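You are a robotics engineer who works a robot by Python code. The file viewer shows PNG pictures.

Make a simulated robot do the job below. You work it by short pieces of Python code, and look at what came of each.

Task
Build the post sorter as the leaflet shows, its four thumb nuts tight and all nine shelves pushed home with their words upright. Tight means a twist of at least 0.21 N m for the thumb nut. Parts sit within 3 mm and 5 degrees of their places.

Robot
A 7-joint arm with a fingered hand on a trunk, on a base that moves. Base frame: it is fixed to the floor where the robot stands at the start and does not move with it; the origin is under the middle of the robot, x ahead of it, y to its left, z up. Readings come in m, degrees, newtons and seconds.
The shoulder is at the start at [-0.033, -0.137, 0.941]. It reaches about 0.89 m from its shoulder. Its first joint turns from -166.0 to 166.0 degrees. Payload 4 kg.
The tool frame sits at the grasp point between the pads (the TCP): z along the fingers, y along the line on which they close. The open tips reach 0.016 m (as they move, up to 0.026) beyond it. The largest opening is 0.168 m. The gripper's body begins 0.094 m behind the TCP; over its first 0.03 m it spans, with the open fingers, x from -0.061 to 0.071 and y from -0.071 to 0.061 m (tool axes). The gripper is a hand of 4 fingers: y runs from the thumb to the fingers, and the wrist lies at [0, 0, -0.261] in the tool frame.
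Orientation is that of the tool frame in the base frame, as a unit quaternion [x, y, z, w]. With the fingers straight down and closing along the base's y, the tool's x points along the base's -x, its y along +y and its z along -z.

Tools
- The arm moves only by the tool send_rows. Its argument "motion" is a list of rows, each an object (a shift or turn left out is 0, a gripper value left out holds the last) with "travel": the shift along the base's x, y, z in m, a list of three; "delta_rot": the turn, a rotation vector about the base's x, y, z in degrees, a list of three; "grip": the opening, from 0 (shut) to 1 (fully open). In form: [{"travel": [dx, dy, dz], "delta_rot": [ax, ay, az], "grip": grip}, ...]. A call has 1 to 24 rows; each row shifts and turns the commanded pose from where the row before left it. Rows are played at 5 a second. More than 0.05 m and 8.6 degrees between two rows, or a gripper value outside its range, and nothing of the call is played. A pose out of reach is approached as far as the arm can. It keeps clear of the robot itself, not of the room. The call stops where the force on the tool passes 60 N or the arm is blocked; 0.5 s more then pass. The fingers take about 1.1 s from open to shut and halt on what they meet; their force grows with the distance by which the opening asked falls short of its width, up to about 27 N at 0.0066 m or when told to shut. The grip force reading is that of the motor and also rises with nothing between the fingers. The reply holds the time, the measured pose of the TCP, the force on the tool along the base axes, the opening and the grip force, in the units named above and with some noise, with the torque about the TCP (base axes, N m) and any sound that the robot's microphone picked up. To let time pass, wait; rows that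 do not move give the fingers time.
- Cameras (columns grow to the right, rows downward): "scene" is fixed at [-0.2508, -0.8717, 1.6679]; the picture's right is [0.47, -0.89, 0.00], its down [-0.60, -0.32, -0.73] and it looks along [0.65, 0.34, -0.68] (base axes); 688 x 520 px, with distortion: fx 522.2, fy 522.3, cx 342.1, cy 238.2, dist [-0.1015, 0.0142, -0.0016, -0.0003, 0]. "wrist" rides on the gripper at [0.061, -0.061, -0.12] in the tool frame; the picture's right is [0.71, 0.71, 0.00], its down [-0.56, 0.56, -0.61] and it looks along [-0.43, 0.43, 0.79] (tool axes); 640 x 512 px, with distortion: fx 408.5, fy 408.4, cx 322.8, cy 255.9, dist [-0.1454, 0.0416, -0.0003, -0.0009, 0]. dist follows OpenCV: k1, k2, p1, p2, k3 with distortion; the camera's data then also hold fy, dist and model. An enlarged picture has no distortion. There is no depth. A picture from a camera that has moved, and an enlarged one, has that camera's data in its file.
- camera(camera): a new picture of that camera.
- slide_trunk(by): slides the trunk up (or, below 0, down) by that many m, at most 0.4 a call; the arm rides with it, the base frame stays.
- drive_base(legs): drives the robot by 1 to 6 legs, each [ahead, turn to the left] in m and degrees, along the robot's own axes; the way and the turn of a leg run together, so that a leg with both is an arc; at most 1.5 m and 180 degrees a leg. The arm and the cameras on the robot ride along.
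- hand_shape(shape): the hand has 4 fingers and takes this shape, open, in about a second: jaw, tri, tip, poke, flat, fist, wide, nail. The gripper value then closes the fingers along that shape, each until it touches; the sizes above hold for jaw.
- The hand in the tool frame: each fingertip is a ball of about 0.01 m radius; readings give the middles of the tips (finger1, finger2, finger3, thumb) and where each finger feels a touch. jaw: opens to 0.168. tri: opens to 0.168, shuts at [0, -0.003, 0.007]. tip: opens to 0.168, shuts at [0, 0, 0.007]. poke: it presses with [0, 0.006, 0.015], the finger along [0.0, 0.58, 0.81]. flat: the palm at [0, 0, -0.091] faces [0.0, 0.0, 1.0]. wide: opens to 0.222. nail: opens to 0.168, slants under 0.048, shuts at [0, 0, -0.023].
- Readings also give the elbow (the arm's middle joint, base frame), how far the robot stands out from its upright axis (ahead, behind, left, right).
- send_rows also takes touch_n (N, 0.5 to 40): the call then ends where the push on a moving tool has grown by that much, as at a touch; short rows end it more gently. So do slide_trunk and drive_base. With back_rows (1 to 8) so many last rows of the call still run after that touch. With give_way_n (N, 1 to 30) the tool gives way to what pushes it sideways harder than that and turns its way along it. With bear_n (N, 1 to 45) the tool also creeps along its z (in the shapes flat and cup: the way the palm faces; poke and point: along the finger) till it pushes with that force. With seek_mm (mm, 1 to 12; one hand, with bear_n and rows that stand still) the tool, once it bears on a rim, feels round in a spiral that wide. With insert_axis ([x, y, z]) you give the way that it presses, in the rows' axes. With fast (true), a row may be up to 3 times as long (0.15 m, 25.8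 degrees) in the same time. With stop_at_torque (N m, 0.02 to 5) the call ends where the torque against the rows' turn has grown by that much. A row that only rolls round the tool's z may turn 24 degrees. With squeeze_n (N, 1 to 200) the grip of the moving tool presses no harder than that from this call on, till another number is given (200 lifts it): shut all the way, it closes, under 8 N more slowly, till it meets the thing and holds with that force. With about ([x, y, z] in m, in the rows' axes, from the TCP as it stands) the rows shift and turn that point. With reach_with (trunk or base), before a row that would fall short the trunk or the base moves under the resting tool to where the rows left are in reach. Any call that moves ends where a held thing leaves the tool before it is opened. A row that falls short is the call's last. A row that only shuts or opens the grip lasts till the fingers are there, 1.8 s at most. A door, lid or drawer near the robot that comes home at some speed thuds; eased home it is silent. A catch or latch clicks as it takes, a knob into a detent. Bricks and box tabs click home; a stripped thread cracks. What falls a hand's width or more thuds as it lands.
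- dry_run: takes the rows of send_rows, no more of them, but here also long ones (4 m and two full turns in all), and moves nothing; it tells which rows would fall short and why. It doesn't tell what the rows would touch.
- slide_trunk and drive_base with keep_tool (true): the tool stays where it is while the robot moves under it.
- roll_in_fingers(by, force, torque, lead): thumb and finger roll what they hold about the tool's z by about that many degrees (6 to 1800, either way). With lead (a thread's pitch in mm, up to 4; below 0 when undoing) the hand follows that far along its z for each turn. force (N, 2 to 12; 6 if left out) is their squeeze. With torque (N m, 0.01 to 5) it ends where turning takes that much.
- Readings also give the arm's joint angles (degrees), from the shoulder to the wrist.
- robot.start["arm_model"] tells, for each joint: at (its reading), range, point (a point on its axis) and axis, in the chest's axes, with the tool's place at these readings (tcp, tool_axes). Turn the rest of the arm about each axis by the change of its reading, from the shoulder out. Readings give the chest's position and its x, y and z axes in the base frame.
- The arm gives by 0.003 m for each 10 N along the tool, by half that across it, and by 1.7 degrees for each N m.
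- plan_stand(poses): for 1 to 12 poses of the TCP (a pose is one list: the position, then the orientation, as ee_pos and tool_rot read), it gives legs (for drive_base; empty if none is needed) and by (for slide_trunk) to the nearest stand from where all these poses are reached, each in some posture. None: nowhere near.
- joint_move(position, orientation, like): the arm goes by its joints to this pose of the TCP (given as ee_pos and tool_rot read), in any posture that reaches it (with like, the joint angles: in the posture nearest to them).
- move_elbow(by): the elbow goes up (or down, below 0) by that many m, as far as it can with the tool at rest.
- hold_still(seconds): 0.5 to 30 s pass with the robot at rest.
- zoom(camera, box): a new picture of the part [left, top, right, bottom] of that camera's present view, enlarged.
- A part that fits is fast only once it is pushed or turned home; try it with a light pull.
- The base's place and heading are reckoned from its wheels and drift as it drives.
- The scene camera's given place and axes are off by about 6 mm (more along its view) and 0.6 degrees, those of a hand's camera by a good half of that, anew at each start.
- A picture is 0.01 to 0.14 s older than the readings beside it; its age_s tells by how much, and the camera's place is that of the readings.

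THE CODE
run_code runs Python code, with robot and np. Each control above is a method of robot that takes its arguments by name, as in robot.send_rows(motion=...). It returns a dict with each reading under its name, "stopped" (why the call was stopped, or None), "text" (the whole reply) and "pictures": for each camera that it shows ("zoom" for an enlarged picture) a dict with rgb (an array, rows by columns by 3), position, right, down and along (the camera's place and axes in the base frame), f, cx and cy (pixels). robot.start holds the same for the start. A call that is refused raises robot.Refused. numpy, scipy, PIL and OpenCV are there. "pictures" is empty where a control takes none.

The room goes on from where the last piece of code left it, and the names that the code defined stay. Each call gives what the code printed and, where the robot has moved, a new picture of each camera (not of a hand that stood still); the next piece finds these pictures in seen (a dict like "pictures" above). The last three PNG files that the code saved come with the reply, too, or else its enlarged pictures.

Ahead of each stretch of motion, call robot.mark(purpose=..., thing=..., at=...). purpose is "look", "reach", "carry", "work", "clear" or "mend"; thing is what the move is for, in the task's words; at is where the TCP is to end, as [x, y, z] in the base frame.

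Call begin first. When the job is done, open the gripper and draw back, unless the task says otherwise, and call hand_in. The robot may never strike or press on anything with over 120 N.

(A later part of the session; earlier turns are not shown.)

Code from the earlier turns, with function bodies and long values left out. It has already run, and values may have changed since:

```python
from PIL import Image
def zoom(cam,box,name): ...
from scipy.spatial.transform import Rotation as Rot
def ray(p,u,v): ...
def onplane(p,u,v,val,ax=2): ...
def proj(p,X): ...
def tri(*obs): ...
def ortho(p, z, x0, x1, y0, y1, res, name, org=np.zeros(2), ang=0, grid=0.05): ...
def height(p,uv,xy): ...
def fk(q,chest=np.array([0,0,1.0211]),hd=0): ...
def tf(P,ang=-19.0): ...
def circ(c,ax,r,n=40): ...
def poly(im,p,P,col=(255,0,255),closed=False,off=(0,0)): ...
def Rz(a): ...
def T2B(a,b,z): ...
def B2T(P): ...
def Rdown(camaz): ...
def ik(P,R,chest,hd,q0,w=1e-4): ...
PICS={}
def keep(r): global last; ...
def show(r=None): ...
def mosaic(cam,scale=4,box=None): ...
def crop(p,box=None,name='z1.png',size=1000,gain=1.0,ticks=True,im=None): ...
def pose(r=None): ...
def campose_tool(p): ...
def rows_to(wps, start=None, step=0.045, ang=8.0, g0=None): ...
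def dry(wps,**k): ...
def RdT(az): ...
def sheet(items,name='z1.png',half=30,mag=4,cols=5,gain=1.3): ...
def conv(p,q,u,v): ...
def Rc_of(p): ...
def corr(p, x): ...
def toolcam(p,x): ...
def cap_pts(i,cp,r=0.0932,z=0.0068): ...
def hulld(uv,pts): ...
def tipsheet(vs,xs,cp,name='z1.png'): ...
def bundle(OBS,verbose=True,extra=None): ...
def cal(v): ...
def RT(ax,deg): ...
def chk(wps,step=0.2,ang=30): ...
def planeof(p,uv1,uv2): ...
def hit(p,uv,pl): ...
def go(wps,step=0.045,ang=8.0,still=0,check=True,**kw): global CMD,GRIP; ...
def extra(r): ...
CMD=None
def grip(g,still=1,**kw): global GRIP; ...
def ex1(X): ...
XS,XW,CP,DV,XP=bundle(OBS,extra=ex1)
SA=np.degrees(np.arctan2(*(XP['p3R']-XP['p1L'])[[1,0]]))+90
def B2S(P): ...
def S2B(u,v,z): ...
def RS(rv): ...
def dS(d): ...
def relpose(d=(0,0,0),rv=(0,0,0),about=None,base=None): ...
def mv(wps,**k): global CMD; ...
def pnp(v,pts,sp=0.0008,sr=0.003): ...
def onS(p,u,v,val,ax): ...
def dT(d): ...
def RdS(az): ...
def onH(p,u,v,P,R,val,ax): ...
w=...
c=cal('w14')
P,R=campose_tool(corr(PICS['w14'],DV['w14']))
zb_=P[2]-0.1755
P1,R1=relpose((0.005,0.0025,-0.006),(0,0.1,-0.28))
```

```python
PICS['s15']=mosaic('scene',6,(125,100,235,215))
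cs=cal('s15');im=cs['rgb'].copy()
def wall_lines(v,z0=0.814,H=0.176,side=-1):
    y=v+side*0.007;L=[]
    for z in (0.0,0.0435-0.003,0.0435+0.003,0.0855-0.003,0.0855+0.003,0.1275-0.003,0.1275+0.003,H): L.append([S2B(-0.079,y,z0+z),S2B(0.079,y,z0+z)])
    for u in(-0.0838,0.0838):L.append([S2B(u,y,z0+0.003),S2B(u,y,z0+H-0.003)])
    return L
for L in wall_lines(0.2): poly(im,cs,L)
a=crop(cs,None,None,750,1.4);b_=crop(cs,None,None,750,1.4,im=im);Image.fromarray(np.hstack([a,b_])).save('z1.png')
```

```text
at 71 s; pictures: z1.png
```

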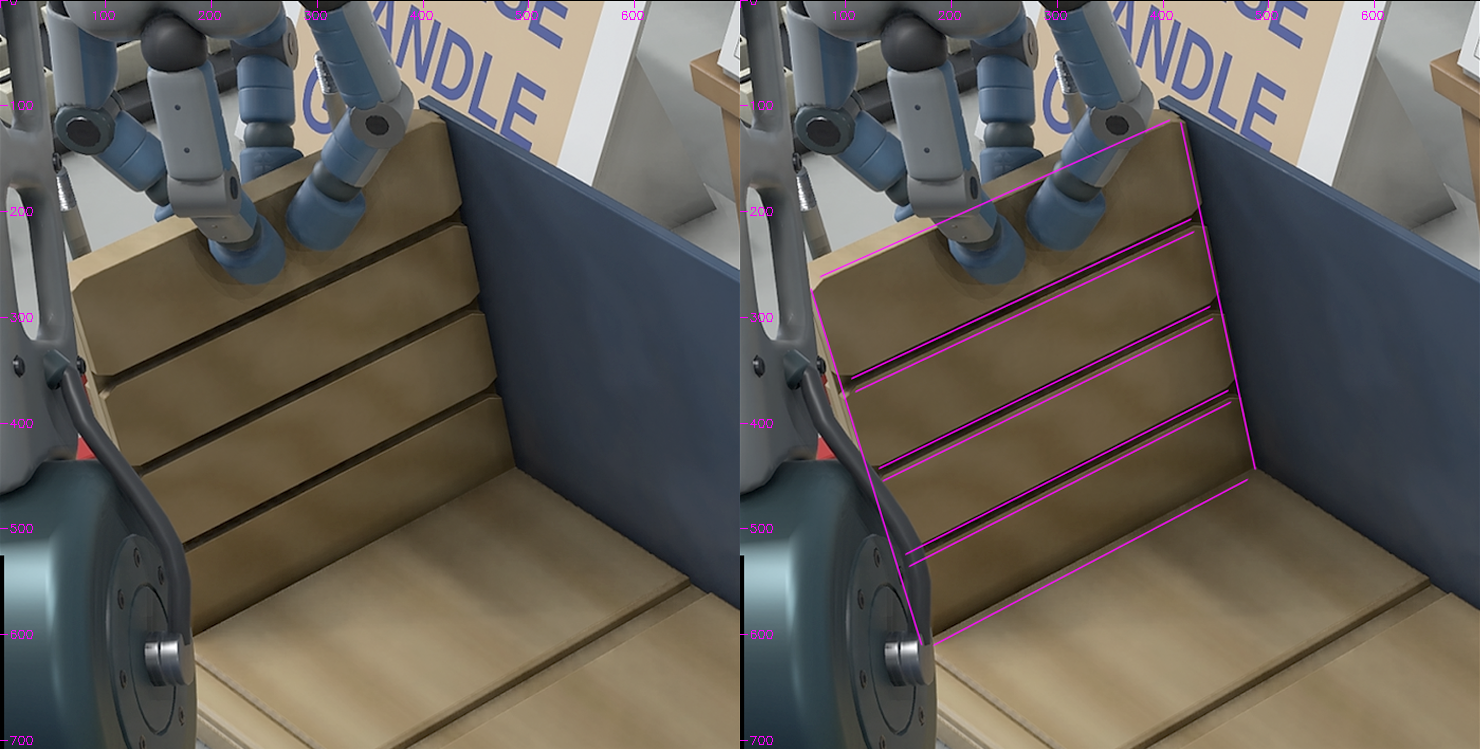

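```python
def wall_release():
    P,R=pose();robot.mark(purpose='clear',thing='wall',at=(P+[0,0,0.07]).round(3).tolist())
    return mv([(P,R,0.16),(P,R,0.22),(P,R,0.22),(P+[0,0,0.02],R,0.22,0.01),(P+[0,0,0.07],R,0.22,0.03)],check=False)
def wall_fetch(i,name):
    a,b=0.4545-0.0005*i,-0.5984-0.0427*i;Rw=RdT(89.5)
    robot.mark(purpose='reach',thing=name,at=T2B(a,b,0.982).round(3).tolist())
    P,R=pose();pb=B2T(P)[1]
    w=[(T2B(0.50,min(pb-0.05,-0.30),1.075),Rw,0.22),(T2B(a+0.003,b+0.03,1.055),Rw,0.22),(T2B(a,b,1.012),Rw,0.22,0.025)]
    mv(w)
    r=mv([(T2B(a,b,1.002),Rw,None,0.012),(T2B(a,b,0.983),Rw,None,0.005)],check=False,touch_n=4)
    return r
wall_release()
r=wall_fetch(1,'second wall')
```

```text
t 73.1 stop None T [0.5136 0.2103 1.0594] F [0.4, 1.0, -0.1] M [-0.02, 0.01, -0.01] w 0.0367 gf 0.1 q [-56.3, 6.1, 24.0, 73.6, -0.9, 82.4, 94.1] chest z 1.0972
   err mm [3.  2.  3.1] deg [-0.03 -0.16 -0.11] tips [[0.028, -0.0001, 0.007], [0.0, 0.0286, 0.0074], [-0.0282, -0.0003, 0.0054], [0.0001, -0.0287, 0.0067]]
t 77.9 stop None T [ 0.4497 -0.6453  1.0102] F [0.3, -0.1, -0.6] M [0.0, 0.02, 0.01] w 0.0367 gf 0.1 q [39.6, 20.1, 2.5, 112.4, 0.7, 65.2, -14.0] chest z 1.0972
   err mm [-4.3 -4.2 -1.8] deg [-0.18  0.29  0.21] tips [[0.028, -0.0001, 0.007], [0.0, 0.0286, 0.0074], [-0.0282, -0.0003, 0.0054], [0.0001, -0.0287, 0.0067]]
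t 79.6 stop None T [ 0.4554 -0.6387  0.9822] F [0.2, 0.0, -0.1] M [-0.02, -0.02, 0.0] w 0.0367 gf 0.1 q [38.7, 20.7, 4.3, 116.0, -0.3, 59.7, -12.4] chest z 1.0972
   err mm [ 1.4  2.4 -0.8] deg [ 0.22 -0.14 -0.26] tips [[0.028, -0.0001, 0.007], [0.0, 0.0286, 0.0074], [-0.0282, -0.0003, 0.0054], [0.0001, -0.0287, 0.0067]]
at 80 s; pictures: scene, wrist
```

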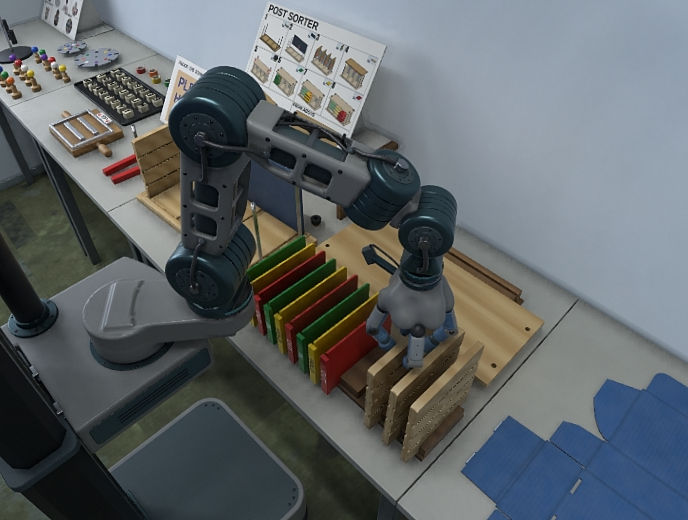

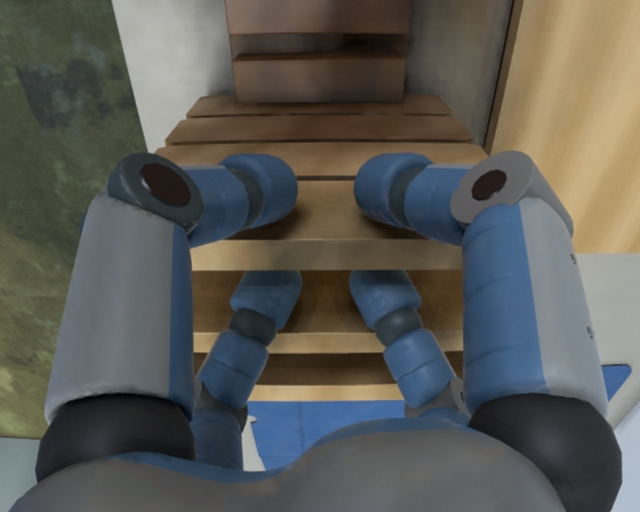

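```python
def wall_carry(vg,name):
    robot.mark(purpose='carry',thing=name,at=S2B(0,vg,0.988).round(3).tolist())
    P,R=pose();b=B2T(P)[1]
    w=[(P+[0,0,0.04],R,None,0.015),(P+dT([0.005,0.01,0.11]),R,None,0.035),(T2B(0.48,max(b+0.03,-0.60),1.145),R,None,0.035),(T2B(0.53,-0.38,1.21),RdT(91),None),(S2B(0.0,-0.27,1.215),RdS(90),None)]
    if vg>-0.1: w+=[(S2B(-0.005,-0.17,1.215),RdS(90),None),(S2B(-0.02,-0.13,1.18),RdS(90),None),(S2B(-0.02,vg-0.03,1.06),RdS(90),None),(S2B(-0.012,vg-0.008,1.02),RdS(90),None,0.025)]
    else: w+=[(S2B(-0.005,-0.19,1.215),RdS(90),None),(S2B(-0.016,-0.175,1.19),RdS(90),None,0.02),(S2B(-0.016,-0.175,1.07),RdS(90),None,0.04),(S2B(-0.012,-0.19,1.02),RdS(90),None,0.025)]
    w+=[(S2B(-0.006,vg,1.003),RdS(90),None,0.008)]
    r=mv(w,still=1);return r
r=grip(0.0,still=2)
if r['grip_force']>15 and 0.015<r['gripper_width']<0.028:
    r=wall_carry(0.0668,'second wall')
    PICS['w16']=mosaic('wrist',4,(130,0,520,300))
    crop(PICS['w16'],name='z1.png',size=1500,gain=1.0)
    print(B2S(campose_tool(PICS['w16'])[0]),B2S(pose()[0]))
```

```text
t 81.8 stop None T [ 0.456  -0.6395  0.9841] F [-0.3, -0.5, -0.4] M [-0.03, 0.0, -0.03] w 0.0234 gf 27.0 q [38.7, 20.8, 4.1, 116.1, -0.3, 59.8, -12.4] chest z 1.0972
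   ['mean force: [0.02, -0.02, 0.13]', 'touch: [[0.0138, 0.004, 0.0062], [0.0046, 0.0152, 0.0051], [-0.0147, -0.0044, 0.0049], [-0.0041, -0.0132, 0.0047]]']
   tips [[0.0178, 0.0003, 0.005], [-0.0002, 0.0191, 0.0055], [-0.0192, -0.0004, 0.0051], [0.0004, -0.0177, 0.0053]]
t 89.4 stop None T [0.515  0.0781 1.0038] F [-0.2, -0.5, -1.5] M [0.02, -0.01, 0.01] w 0.0236 gf 27.2 q [-47.2, 6.9, 4.7, 111.1, -0.2, 64.1, 83.3] chest z 1.0972
   ['touch: [[0.014, 0.0035, 0.0041], [0.0039, 0.0149, 0.0054], [-0.0152, -0.005, 0.0055], [-0.0039, -0.0131, 0.0052]]']
   err mm [-0.1  0.9  0.8] deg [0.03 0.16 0.1 ] tips [[0.0178, 0.0003, 0.005], [-0.0004, 0.0187, 0.0046], [-0.0192, -0.0004, 0.0051], [-0.0004, -0.018, 0.0058]]
[-0.0045  0.068   1.0032] [-0.006   0.0677  1.0038]
at 89 s; pictures: scene, wrist, z1.png
```

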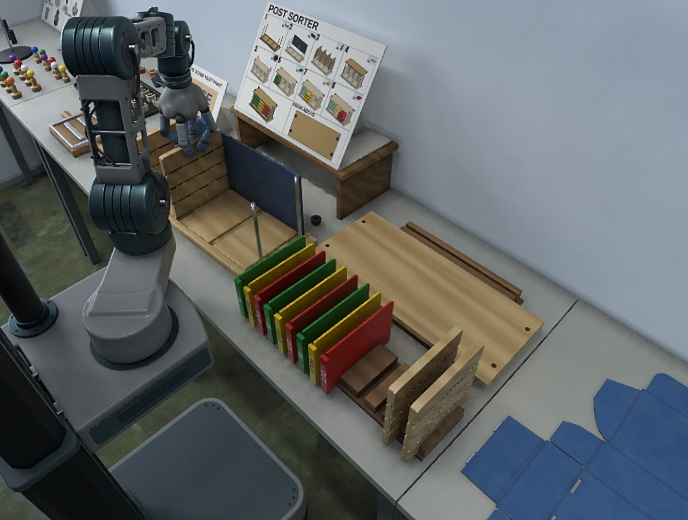

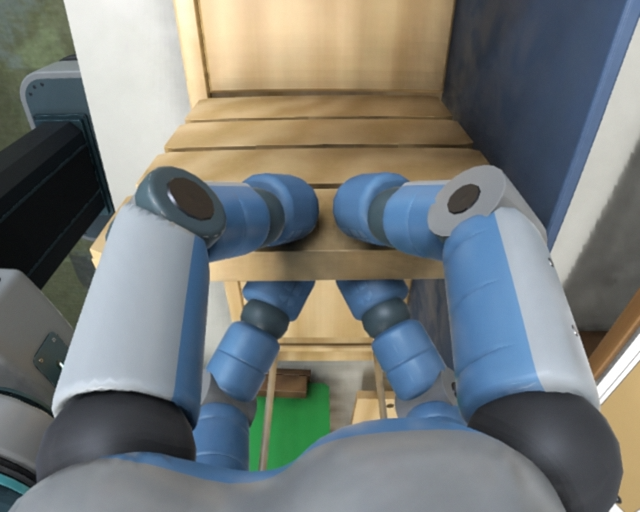

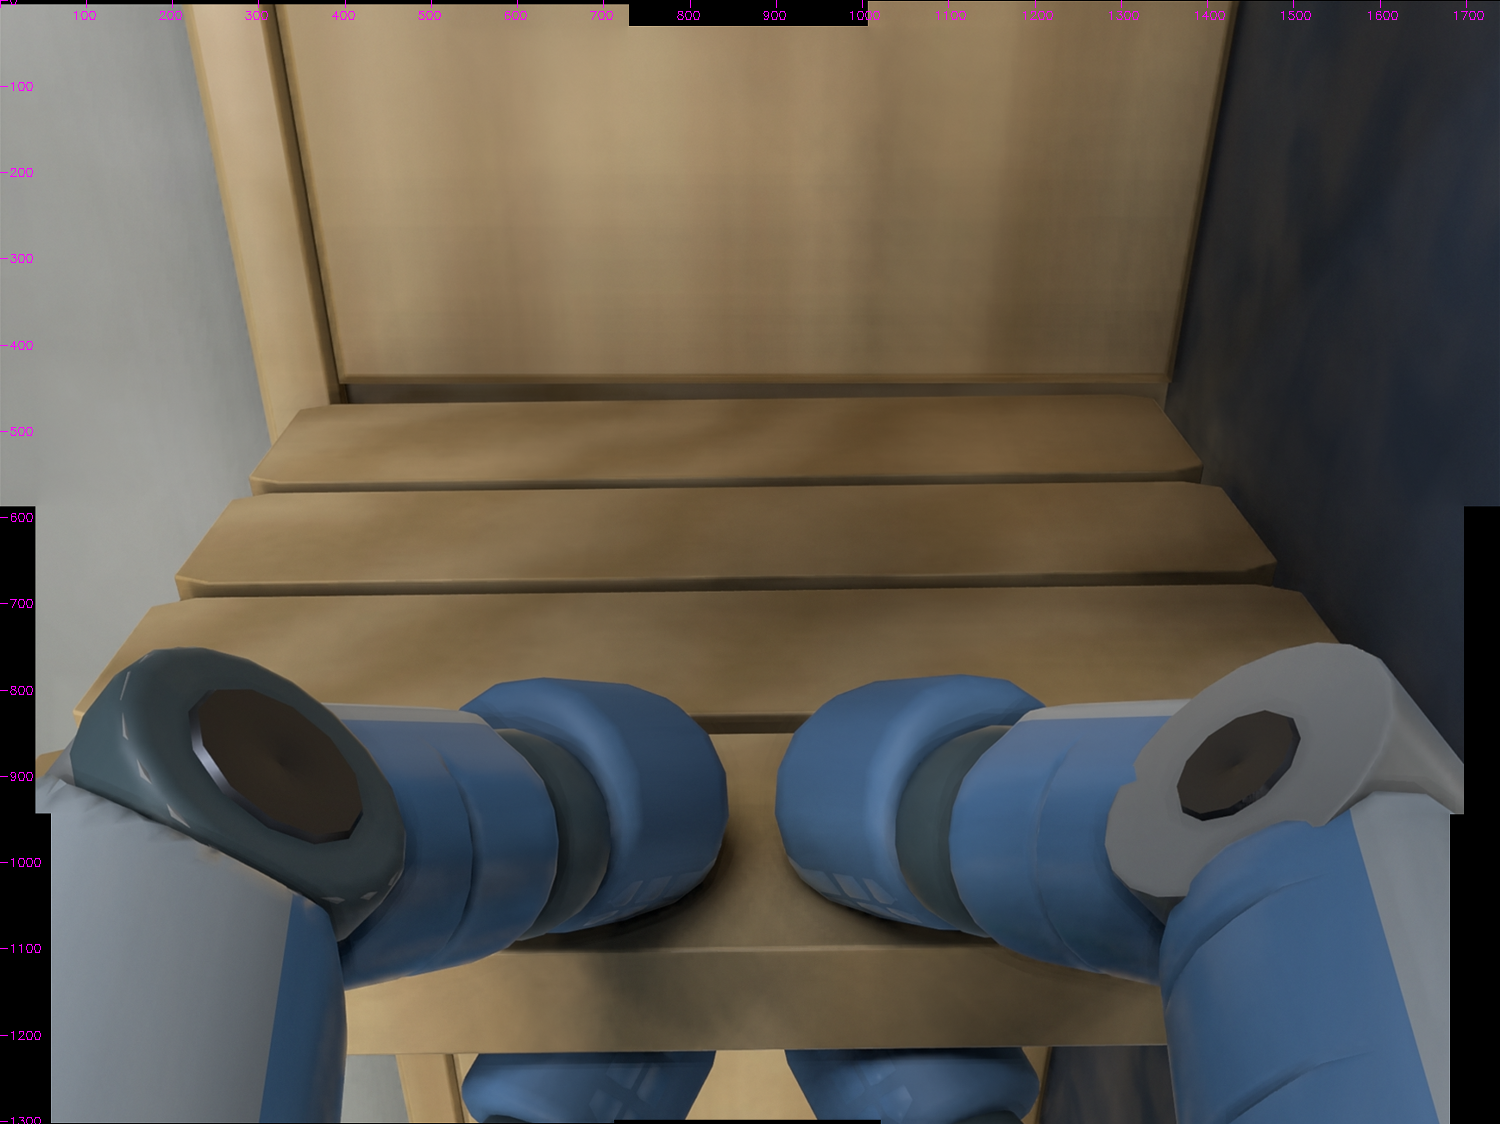

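```python
def wall_off(v,padF,padB,botF,botB,corF,corB,depth=0.1745,zedge=0.8175):
    c=cal(v);z=(campose_tool(PICS[v])[0][2]+PICS[v]['read']['ee_pos'][2])/2-depth
    pf,pb=onS(c,*padF,zedge,2),onS(c,*padB,zedge,2);bf,bb=onS(c,*botF,z,2),onS(c,*botB,z,2);cf,cb=onS(c,*corF,z+0.003,2),onS(c,*corB,z+0.003,2)
    print('pad',pf,pb,'bottom',bf,bb,'corners',cf,cb,'len',cb[0]-cf[0])
    ap=np.arctan2(pb[1]-pf[1],pb[0]-pf[0]);ab=np.arctan2(bb[1]-bf[1],bb[0]-bf[0])
    du=(pf[0]+pb[0])/2-(cf[0]+cb[0])/2;dv=(pf[1]+pb[1])/2-0.0005-(bf[1]+bb[1])/2
    print('du,dv,dyaw',du,dv,np.degrees(ap-ab),'z',z);return du,dv,np.degrees(ap-ab),z
du,dv,dy,zb_=wall_off('w16',(395,445),(1356,442),(385,469),(1310,458),(349,474),(1343,462))
```

```text
pad [-0.0875  0.0736  0.8175] [0.0829 0.074  0.8175] bottom [-0.0868  0.0728  0.829 ] [0.0721 0.0746 0.829 ] corners [-0.0922  0.0729  0.832 ] [0.077  0.0748 0.832 ] len 0.16920929161442888
du,dv,dyaw 0.005310234546813855 -0.0004165617164986757 -0.4851384804633444 z 0.8289984230497437
at 89 s; pictures: none, as the robot has not moved
```

```python
def wall_set(du,dv,dy,zb_,tag):
    P1,R1=relpose((du,dv,0.824-zb_),(0,0,dy))
    r=mv([(P1,R1,None,0.004),(P1+[0,0,-0.018],R1,None,0.003)],touch_n=7,check=False)
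    PICS[tag]=mosaic('wrist',4,(160,50,500,170));crop(PICS[tag],name='z1.png',size=1300,gain=1.1)
    print(B2S(campose_tool(PICS[tag])[0]),B2S(pose()[0]));return r
def wall_overlay(tag,vs,box):
    PICS[tag]=mosaic('scene',6,box);cs=cal(tag);im=cs['rgb'].copy()
    for v in vs:
        for L in wall_lines(v,z0=0.815): poly(im,cs,L)
    a=crop(cs,None,None,750,1.4);b_=crop(cs,None,None,750,1.4,im=im);Image.fromarray(np.hstack([a,b_])).save('z2.png')
r=wall_set(du,dv,dy,zb_,'w17');wall_overlay('s17',[0.0668],(150,115,260,240))
```

```text
t 91.4 stop stopped in row 8: the force on the tool changed by as much as was asked; the commanded pose now lies on the row's line, as far along as the tool got T [0.5194 0.0776 0.9876] F [-0.1, -0.1, -0.8] M [-0.01, -0.06, 0.02] w 0.0235 gf 27.0 q [-46.9, 7.0, 6.3, 112.2, -0.1, 61.4, 83.3] chest z 1.0971
   ['touch: [[0.0141, 0.0039, 0.0056], [0.0032, 0.0145, 0.0053], [-0.0153, -0.0042, 0.0048], [-0.0043, -0.0127, 0.0048]]', "stopped in row 8: the force on the tool changed by as much as was asked; the commanded pose now lies on the row's line, as far along as the tool got"]
   err mm [-0.9 -0.3  6.8] deg [ 0.03 -0.25  0.01] tips [[0.0178, 0.0003, 0.005], [-0.0004, 0.0187, 0.0046], [-0.0192, -0.0004, 0.0051], [-0.0004, -0.018, 0.0058]]
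[-0.0002  0.0674  0.9897] [-0.0016  0.067   0.9876]
at 91 s; pictures: scene, wrist, z1.png, z2.png
```

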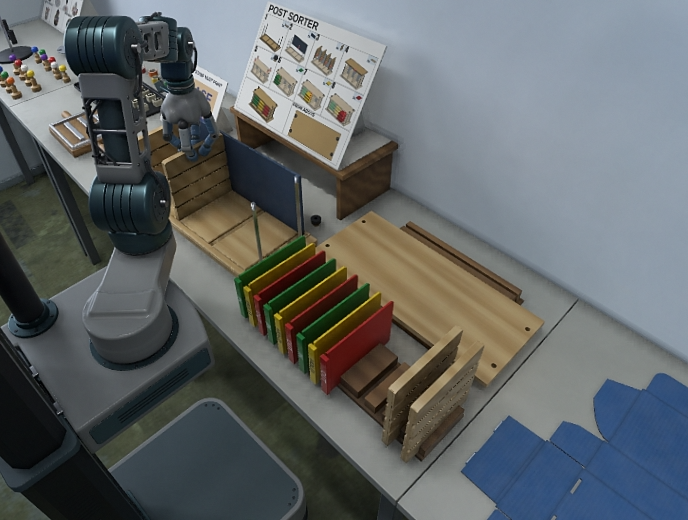

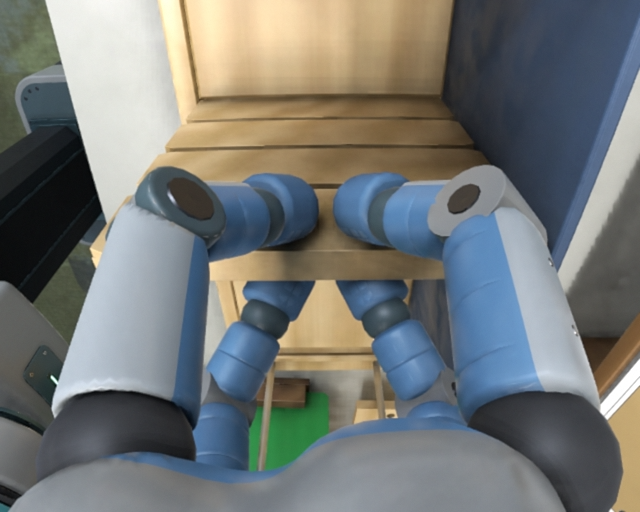

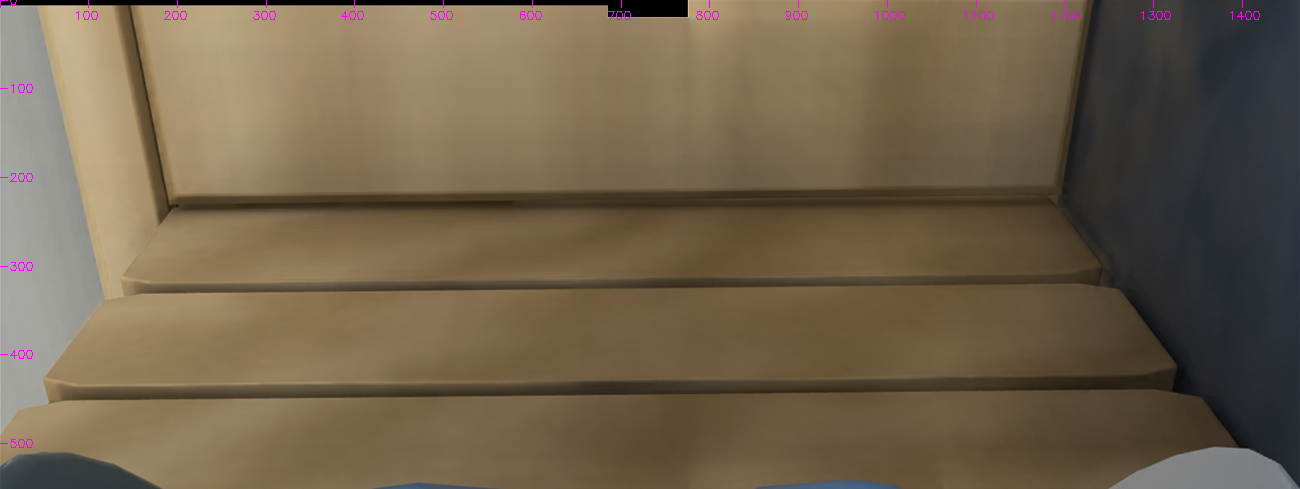

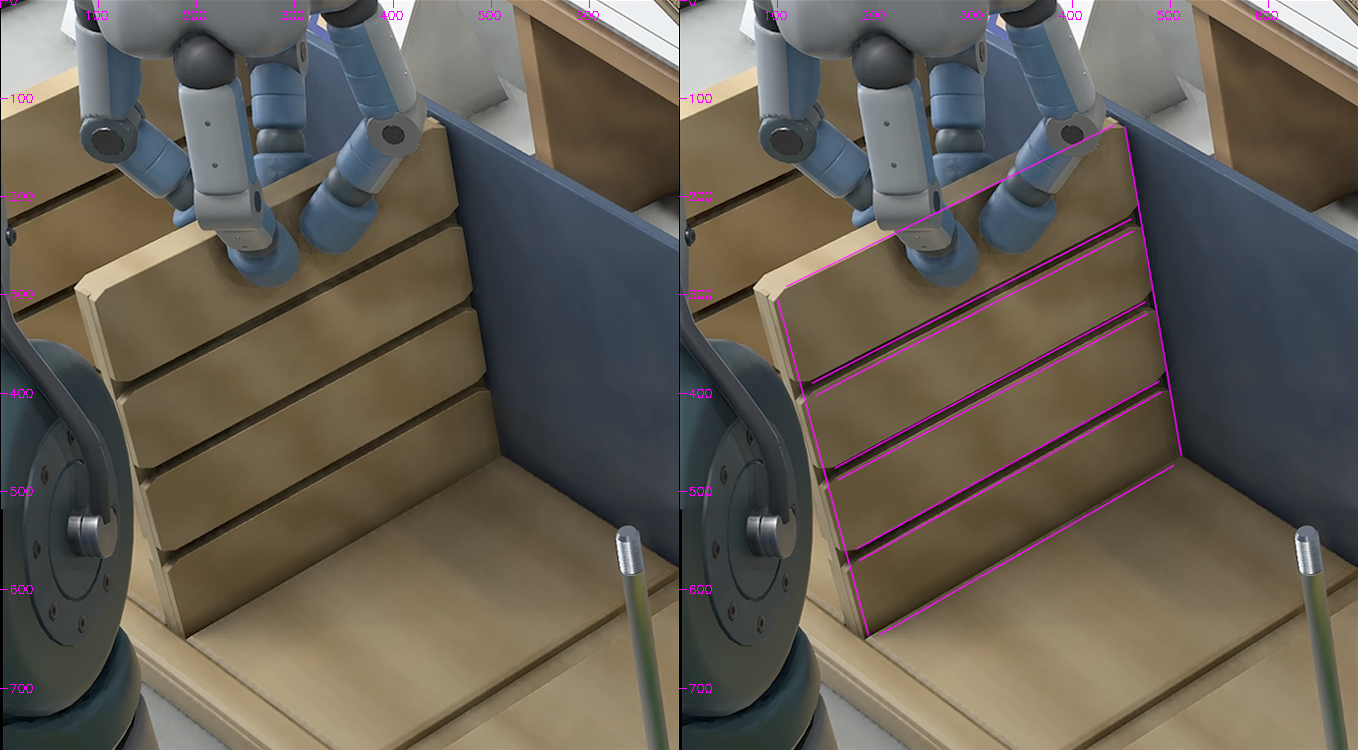

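```python
def mvb(wps,k=0.6,**kw):
    global CMD
    if CMD is not None:
        P,R=pose();CMD=(k*P+(1-k)*CMD[0],Rot.from_rotvec(k*Rot.from_matrix(R@CMD[1].T).as_rotvec()).as_matrix()@CMD[1])
    return go(wps,**kw)
print([B2T(onplane(cal('w16'),*uv,0.984)) for uv in ()])
PICS['s18']=mosaic('scene',6,(380,320,494,406));crop(PICS['s18'],name='z3.png',size=700,gain=1.3)
def wall_fetch(i,name,db=0):
    a,b=0.4545-0.0005*i,-0.5975-0.0427*i+db;Rw=RdT(89.5)
    robot.mark(purpose='reach',thing=name,at=T2B(a,b,0.982).round(3).tolist())
    P,R=pose();pb=B2T(P)[1]
    w=[(T2B(0.50,min(pb-0.05,-0.30),1.075),Rw,0.22),(T2B(a+0.003,b+0.03,1.055),Rw,0.22),(T2B(a,b,1.012),Rw,0.22,0.02)]
    mv(w)
    return mvb([(T2B(a,b,1.002),Rw,None,0.012),(T2B(a,b,0.9825),Rw,None,0.005)],check=False,touch_n=4)
wall_release()
r=wall_fetch(2,'third wall')
```

```text
[]
t 94.3 stop None T [0.5217 0.078  1.0572] F [-0.9, -0.5, -0.4] M [-0.03, 0.0, 0.0] w 0.0372 gf 0.1 q [-46.5, 6.7, 3.0, 102.3, -0.4, 74.8, 83.4] chest z 1.0972
   err mm [ 2.3  0.4 -0.4] deg [0.03 0.16 0.  ] tips [[0.0281, -0.0005, 0.0068], [-0.0002, 0.0281, 0.0075], [-0.0284, 0.0002, 0.0069], [0.0005, -0.0281, 0.007]]
t 98.7 stop None T [ 0.4499 -0.684   1.0131] F [0.3, -0.7, -0.3] M [-0.05, -0.02, 0.0] w 0.0372 gf 0.1 q [44.5, 16.6, 8.0, 104.8, 0.1, 67.3, -14.7] chest z 1.0984
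   err mm [-3.6 -1.1  1.1] deg [ 0.1   0.06 -0.15] tips [[0.0281, -0.0005, 0.0068], [-0.0002, 0.0281, 0.0075], [-0.0284, 0.0002, 0.0069], [0.0005, -0.0281, 0.007]]
t 100.3 stop None T [ 0.4542 -0.6836  0.9805] F [-0.5, -0.1, 0.4] M [-0.03, 0.0, 0.02] w 0.0372 gf 0.0 q [43.9, 16.8, 10.8, 107.9, 0.2, 61.1, -14.3] chest z 1.0984
   err mm [ 0.7 -0.7 -2. ] deg [ 0.    0.   -0.15] tips [[0.0281, -0.0005, 0.0068], [-0.0002, 0.0281, 0.0075], [-0.0284, 0.0002, 0.0069], [0.0005, -0.0281, 0.007]]
at 100 s; pictures: scene, wrist, z3.png
```

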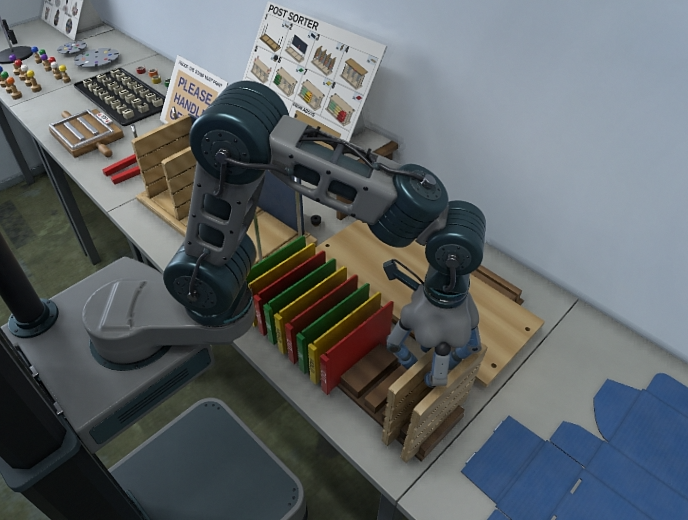

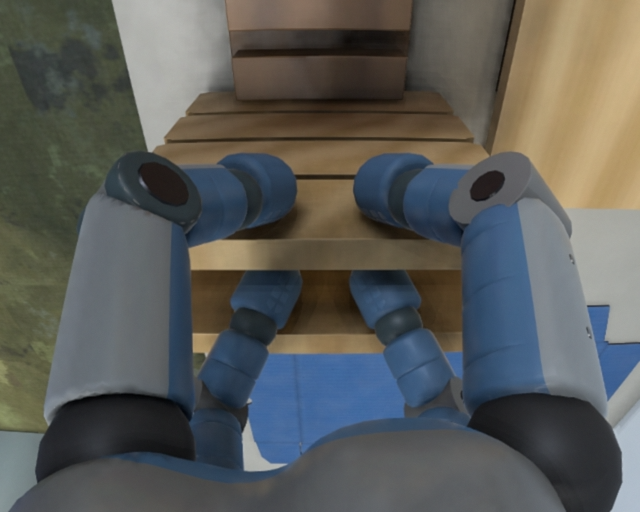

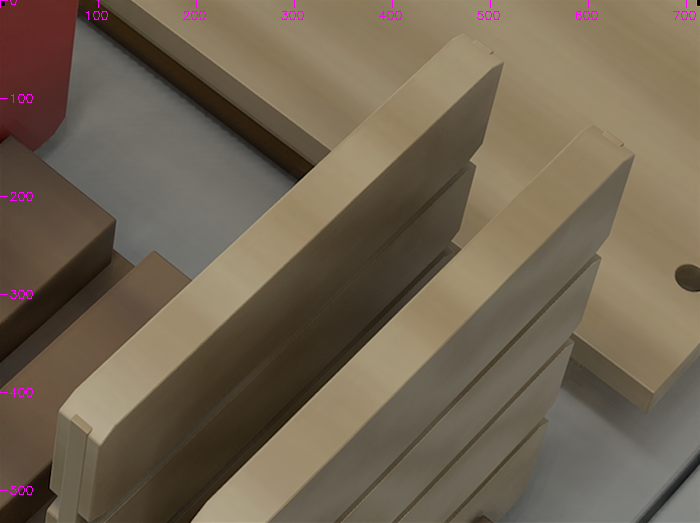

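```python
r=grip(0.0,still=2)
if r['grip_force']>15 and 0.015<r['gripper_width']<0.028:
    r=wall_carry(-0.0668,'third wall')
    PICS['w18']=mosaic('wrist',4,(130,0,520,190))
    crop(PICS['w18'],name='z1.png',size=1500,gain=1.0)
    print(B2S(campose_tool(PICS['w18'])[0]),B2S(pose()[0]))
```

```text
t 102.5 stop None T [ 0.4545 -0.6831  0.9809] F [0.0, 0.5, -0.8] M [-0.02, 0.0, 0.0] w 0.0239 gf 27.3 q [43.9, 16.9, 10.7, 108.2, 0.1, 61.0, -14.3] chest z 1.0984
   ['mean force: [0.06, 0.11, 0.29]', 'touch: [[0.0136, 0.0037, 0.0066], [0.0038, 0.016, 0.0062], [-0.0134, -0.0049, 0.0056], [-0.0045, -0.0141, 0.0052]]']
   tips [[0.0187, -0.0006, 0.0059], [-0.0004, 0.0186, 0.0061], [-0.0184, -0.0001, 0.0066], [-0.0003, -0.0182, 0.0049]]
t 109.9 stop None T [ 0.5206 -0.0542  1.0051] F [0.0, 0.3, -1.9] M [0.02, -0.01, -0.01] w 0.0239 gf 27.5 q [-34.4, 9.0, -11.1, 127.8, 0.0, 63.2, 68.0] chest z 1.0985
   ['touch: [[0.0144, 0.0039, 0.0063], [0.004, 0.0142, 0.0066], [-0.014, -0.0037, 0.0055], [-0.0039, -0.014, 0.0049]]']
   err mm [-1.5  2.   2.1] deg [0.1  0.06 0.24] tips [[0.0187, -0.0006, 0.0059], [-0.0004, 0.0186, 0.0061], [-0.0183, 0.0001, 0.0052], [-0.0003, -0.0182, 0.0049]]
[-0.0056 -0.0646  1.0045] [-0.0074 -0.0647  1.0051]
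at 110 s; pictures: scene, wrist, z1.png
```

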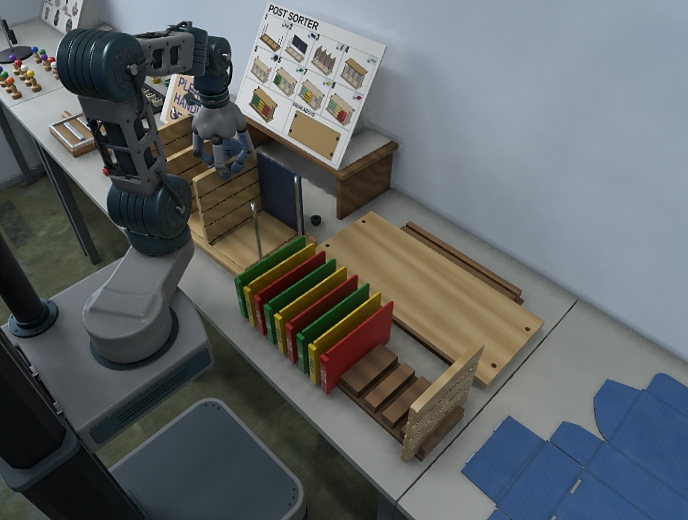

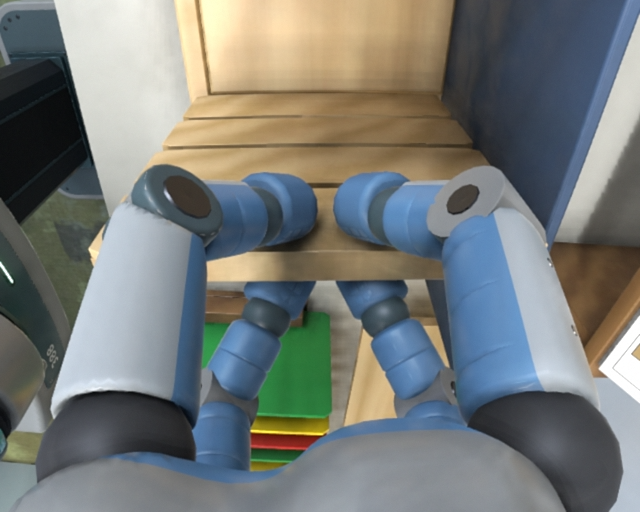

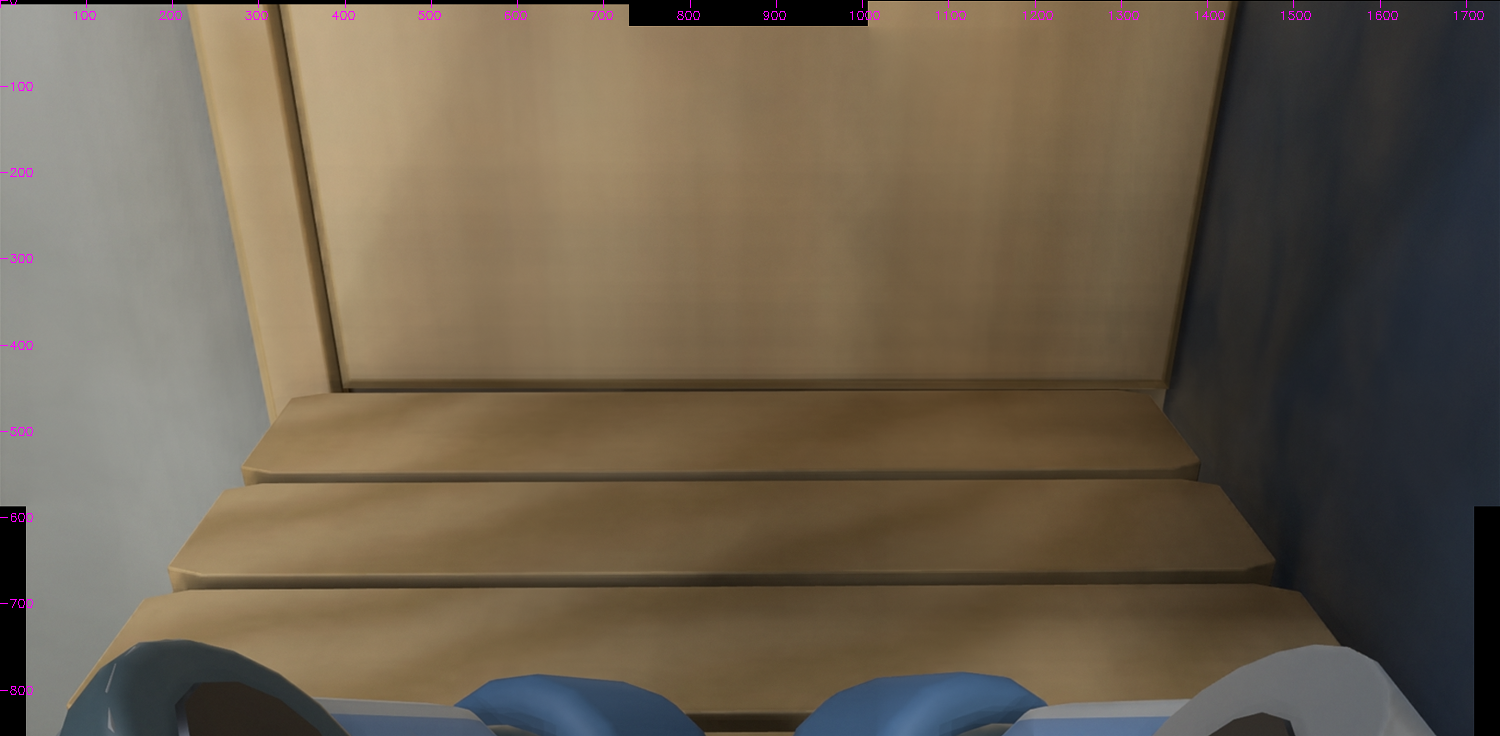

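```python
du,dv,dy,zb_=wall_off('w18',(397,450),(1354,450),(378,455),(1305,452),(338,461),(1338,458),depth=0.1735)
assert abs(du)<0.01 and abs(dv)<0.006
r=wall_set(du,dv,dy,zb_,'w19');wall_overlay('s19',[-0.0668],(180,135,290,260))
```

```text
pad [-0.0889 -0.0606  0.8175] [ 0.0818 -0.0603  0.8175] bottom [-0.0886 -0.0575  0.8313] [ 0.0695 -0.0567  0.8313] corners [-0.0947 -0.0576  0.8343] [ 0.0744 -0.0568  0.8343] len 0.1690917568201159
du,dv,dyaw 0.006563870783856847 -0.003822380999842924 -0.17842506259976584 z 0.8312765037061312
t 112.2 stop stopped in row 9: the force on the tool changed by as much as was asked; the commanded pose now lies on the row's line, as far along as the tool got T [ 0.528  -0.059   0.9879] F [-1.0, 0.7, -0.5] M [0.06, -0.12, 0.03] w 0.0239 gf 26.6 q [-33.4, 9.1, -9.0, 129.3, -0.1, 59.5, 67.0] chest z 1.0985
   ['touch: [[0.0139, 0.004, 0.0059], [0.0038, 0.0129, 0.0047], [-0.0133, -0.0045, 0.0048], [-0.004, -0.0148, 0.0052]]', "stopped in row 9: the force on the tool changed by as much as was asked; the commanded pose now lies on the row's line, as far along as the tool got"]
   err mm [ 0.6 -1.4  8.1] deg [ 0.06 -0.1   0.18] tips [[0.0187, -0.0006, 0.0059], [-0.0001, 0.0184, 0.0058], [-0.0183, 0.0001, 0.0052], [-0.0003, -0.0182, 0.0049]]
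[ 0.0005 -0.0699  0.9884] [-0.0003 -0.0699  0.9879]
at 112 s; pictures: scene, wrist, z1.png, z2.png
```

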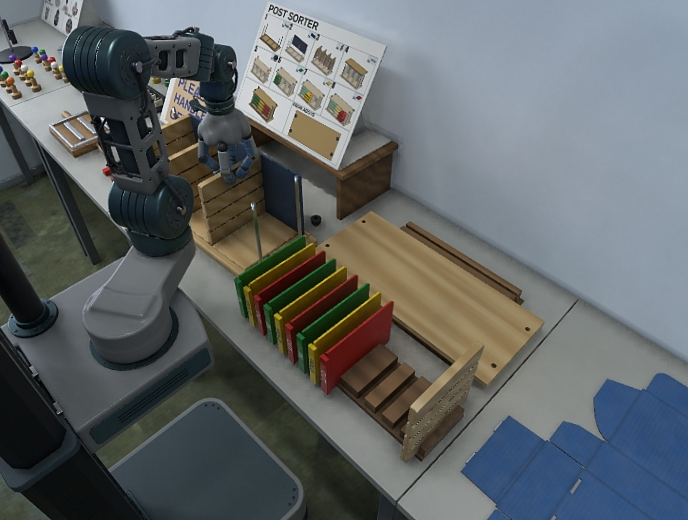

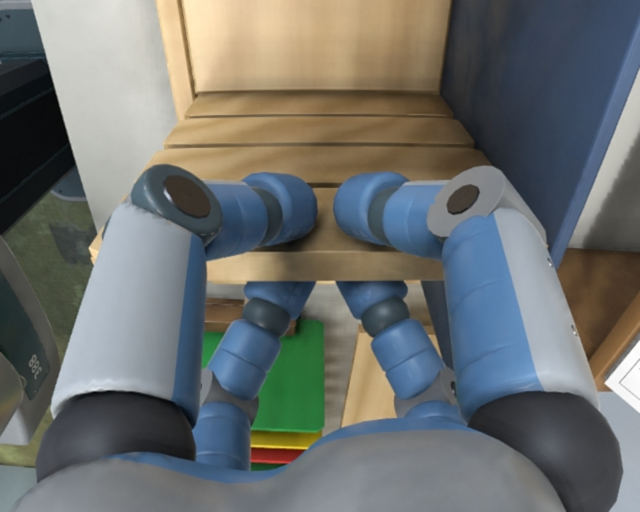

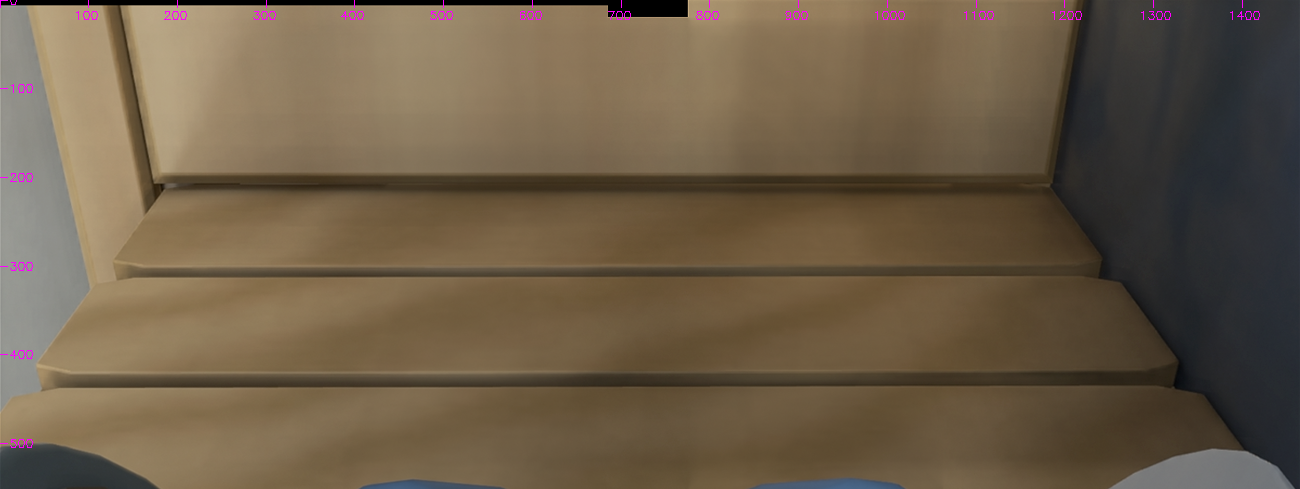

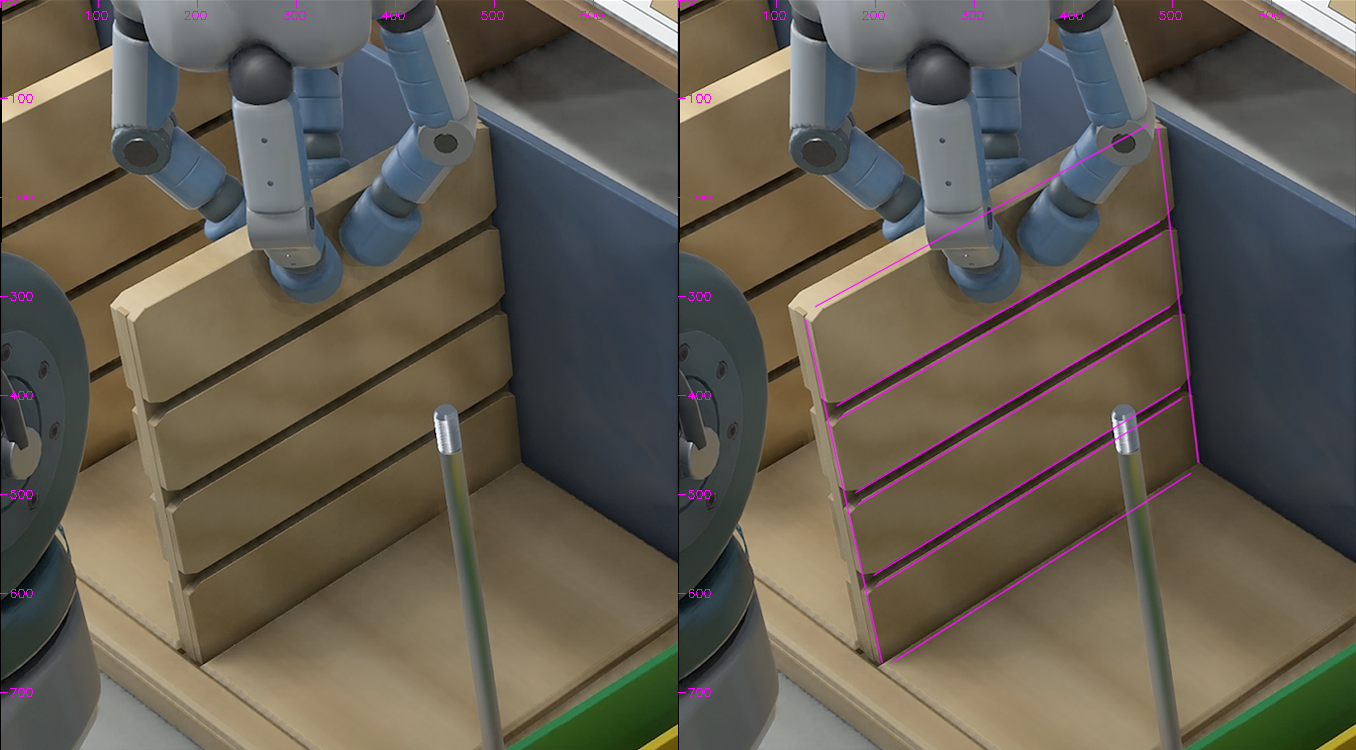

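```python
ims=[]
for v in ('w17','w19'):
    ims.append(np.hstack([crop(PICS[v],(100,160,300,340),None,600,1.3),crop(PICS[v],(1100,160,1300,340),None,600,1.3)]))
Image.fromarray(np.vstack(ims)).save('z1.png')
a=crop(PICS['s17'],(130,560,250,680),None,600,1.3);b_=crop(PICS['s19'],(140,590,260,710),None,600,1.3);Image.fromarray(np.hstack([a,b_])).save('z2.png')
```

```text
at 112 s; pictures: z1.png, z2.png
```

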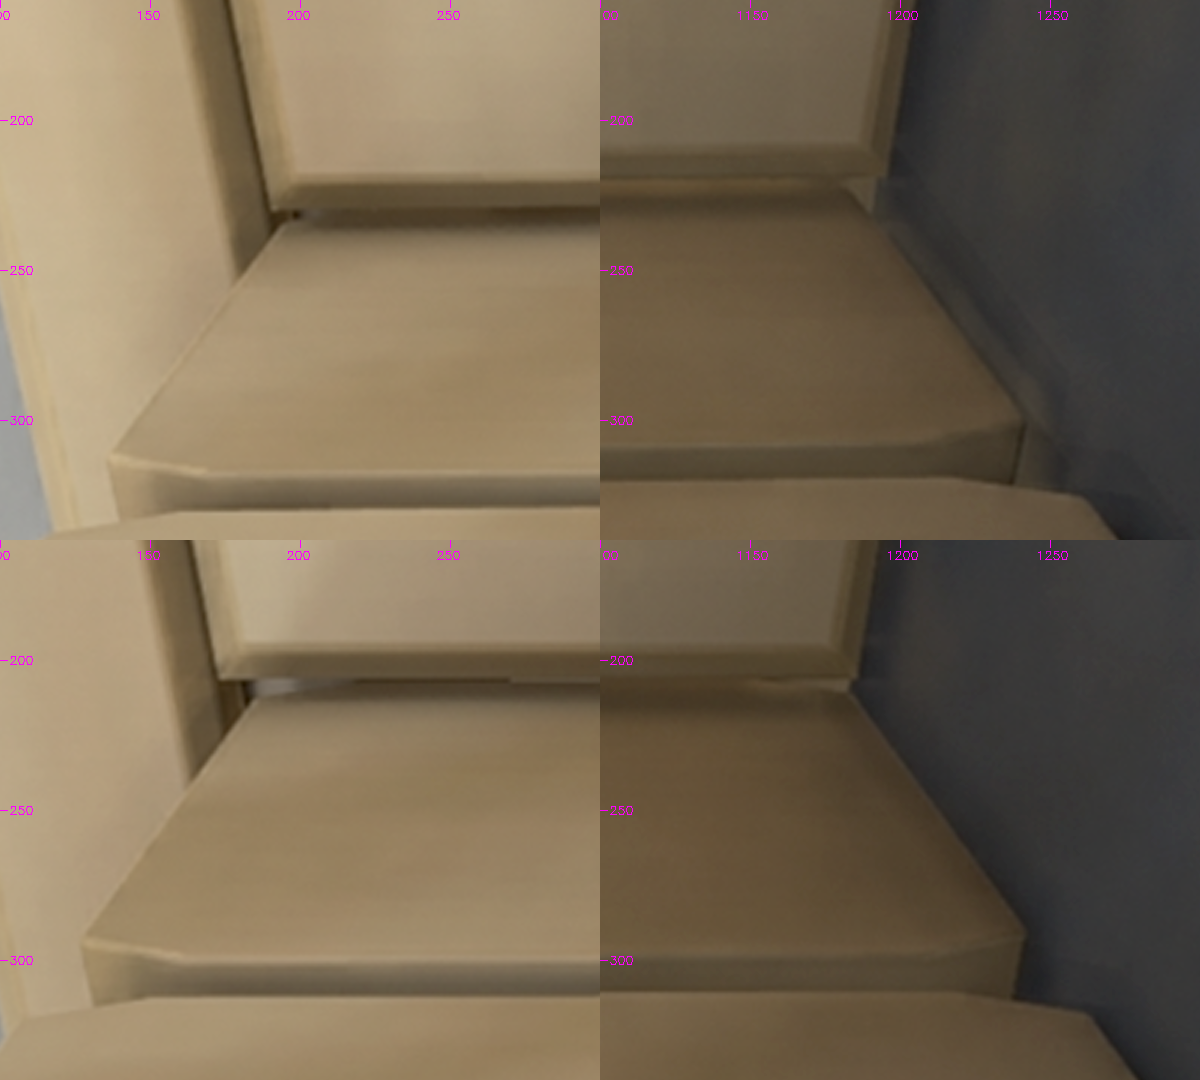

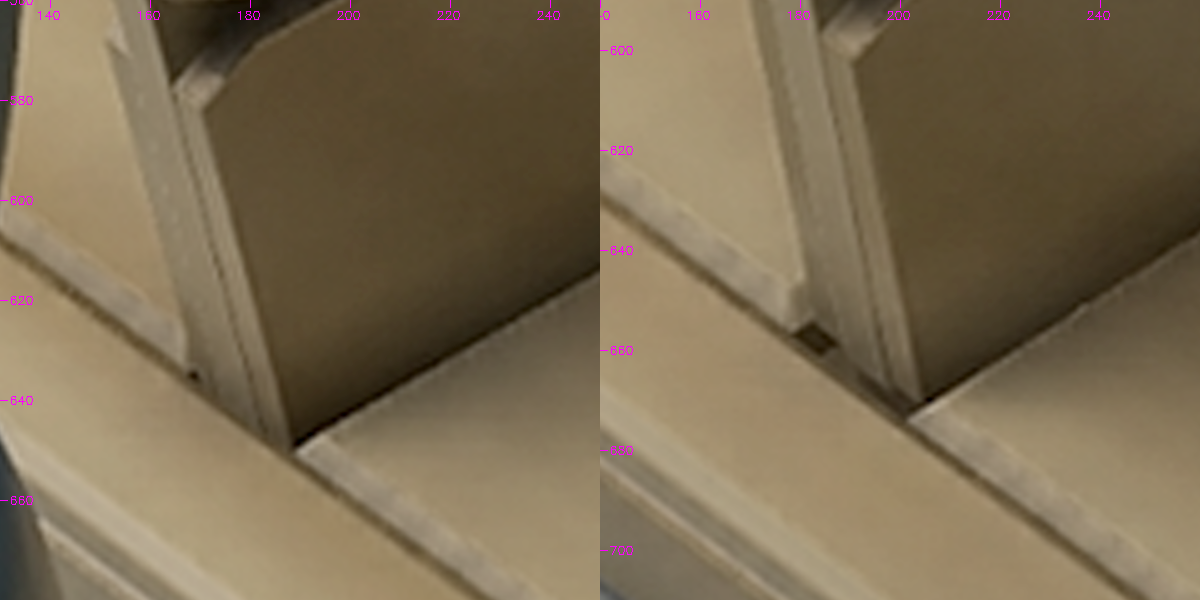

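```python
P1,R1=relpose((-0.001,0.003,-0.0015))
r=mv([(P1,R1,None,0.002)],check=False,still=1)
wall_release()
wall_overlay('s20',[-0.0668,0.0668],(160,120,300,260))
```

```text
t 113.3 stop None T [ 0.5274 -0.0575  0.9868] F [-2.0, 1.0, 4.8] M [-0.05, -0.04, 0.03] w 0.0239 gf 27.7 q [-33.7, 9.0, -8.7, 129.3, 0.1, 59.3, 67.2] chest z 1.0986
   ['touch: [[0.0138, 0.0044, 0.0061], [0.0039, 0.0138, 0.0051], [-0.014, -0.0041, 0.0042], [-0.0039, -0.0135, 0.005]]']
   err mm [ 0.6 -1.5  0.4] deg [-0.1  -0.06 -0.  ] tips [[0.0187, -0.0006, 0.0059], [0.0006, 0.0178, 0.0042], [-0.0183, 0.0001, 0.0052], [-0.0003, -0.0182, 0.0049]]
t 116.4 stop None T [ 0.5261 -0.0569  1.0549] F [0.6, 0.4, -0.2] M [0.01, 0.01, 0.02] w 0.0381 gf 0.0 q [-33.8, 8.9, -13.3, 119.5, 0.0, 73.8, 67.6] chest z 1.0985
   err mm [-1.3  0.6 -1.9] deg [0.03 0.16 0.  ] tips [[0.0294, 0.0005, 0.0057], [-0.0004, 0.0284, 0.0058], [-0.0276, -0.0003, 0.0068], [0.001, -0.0277, 0.0059]]
at 116 s; pictures: scene, wrist, z2.png
```

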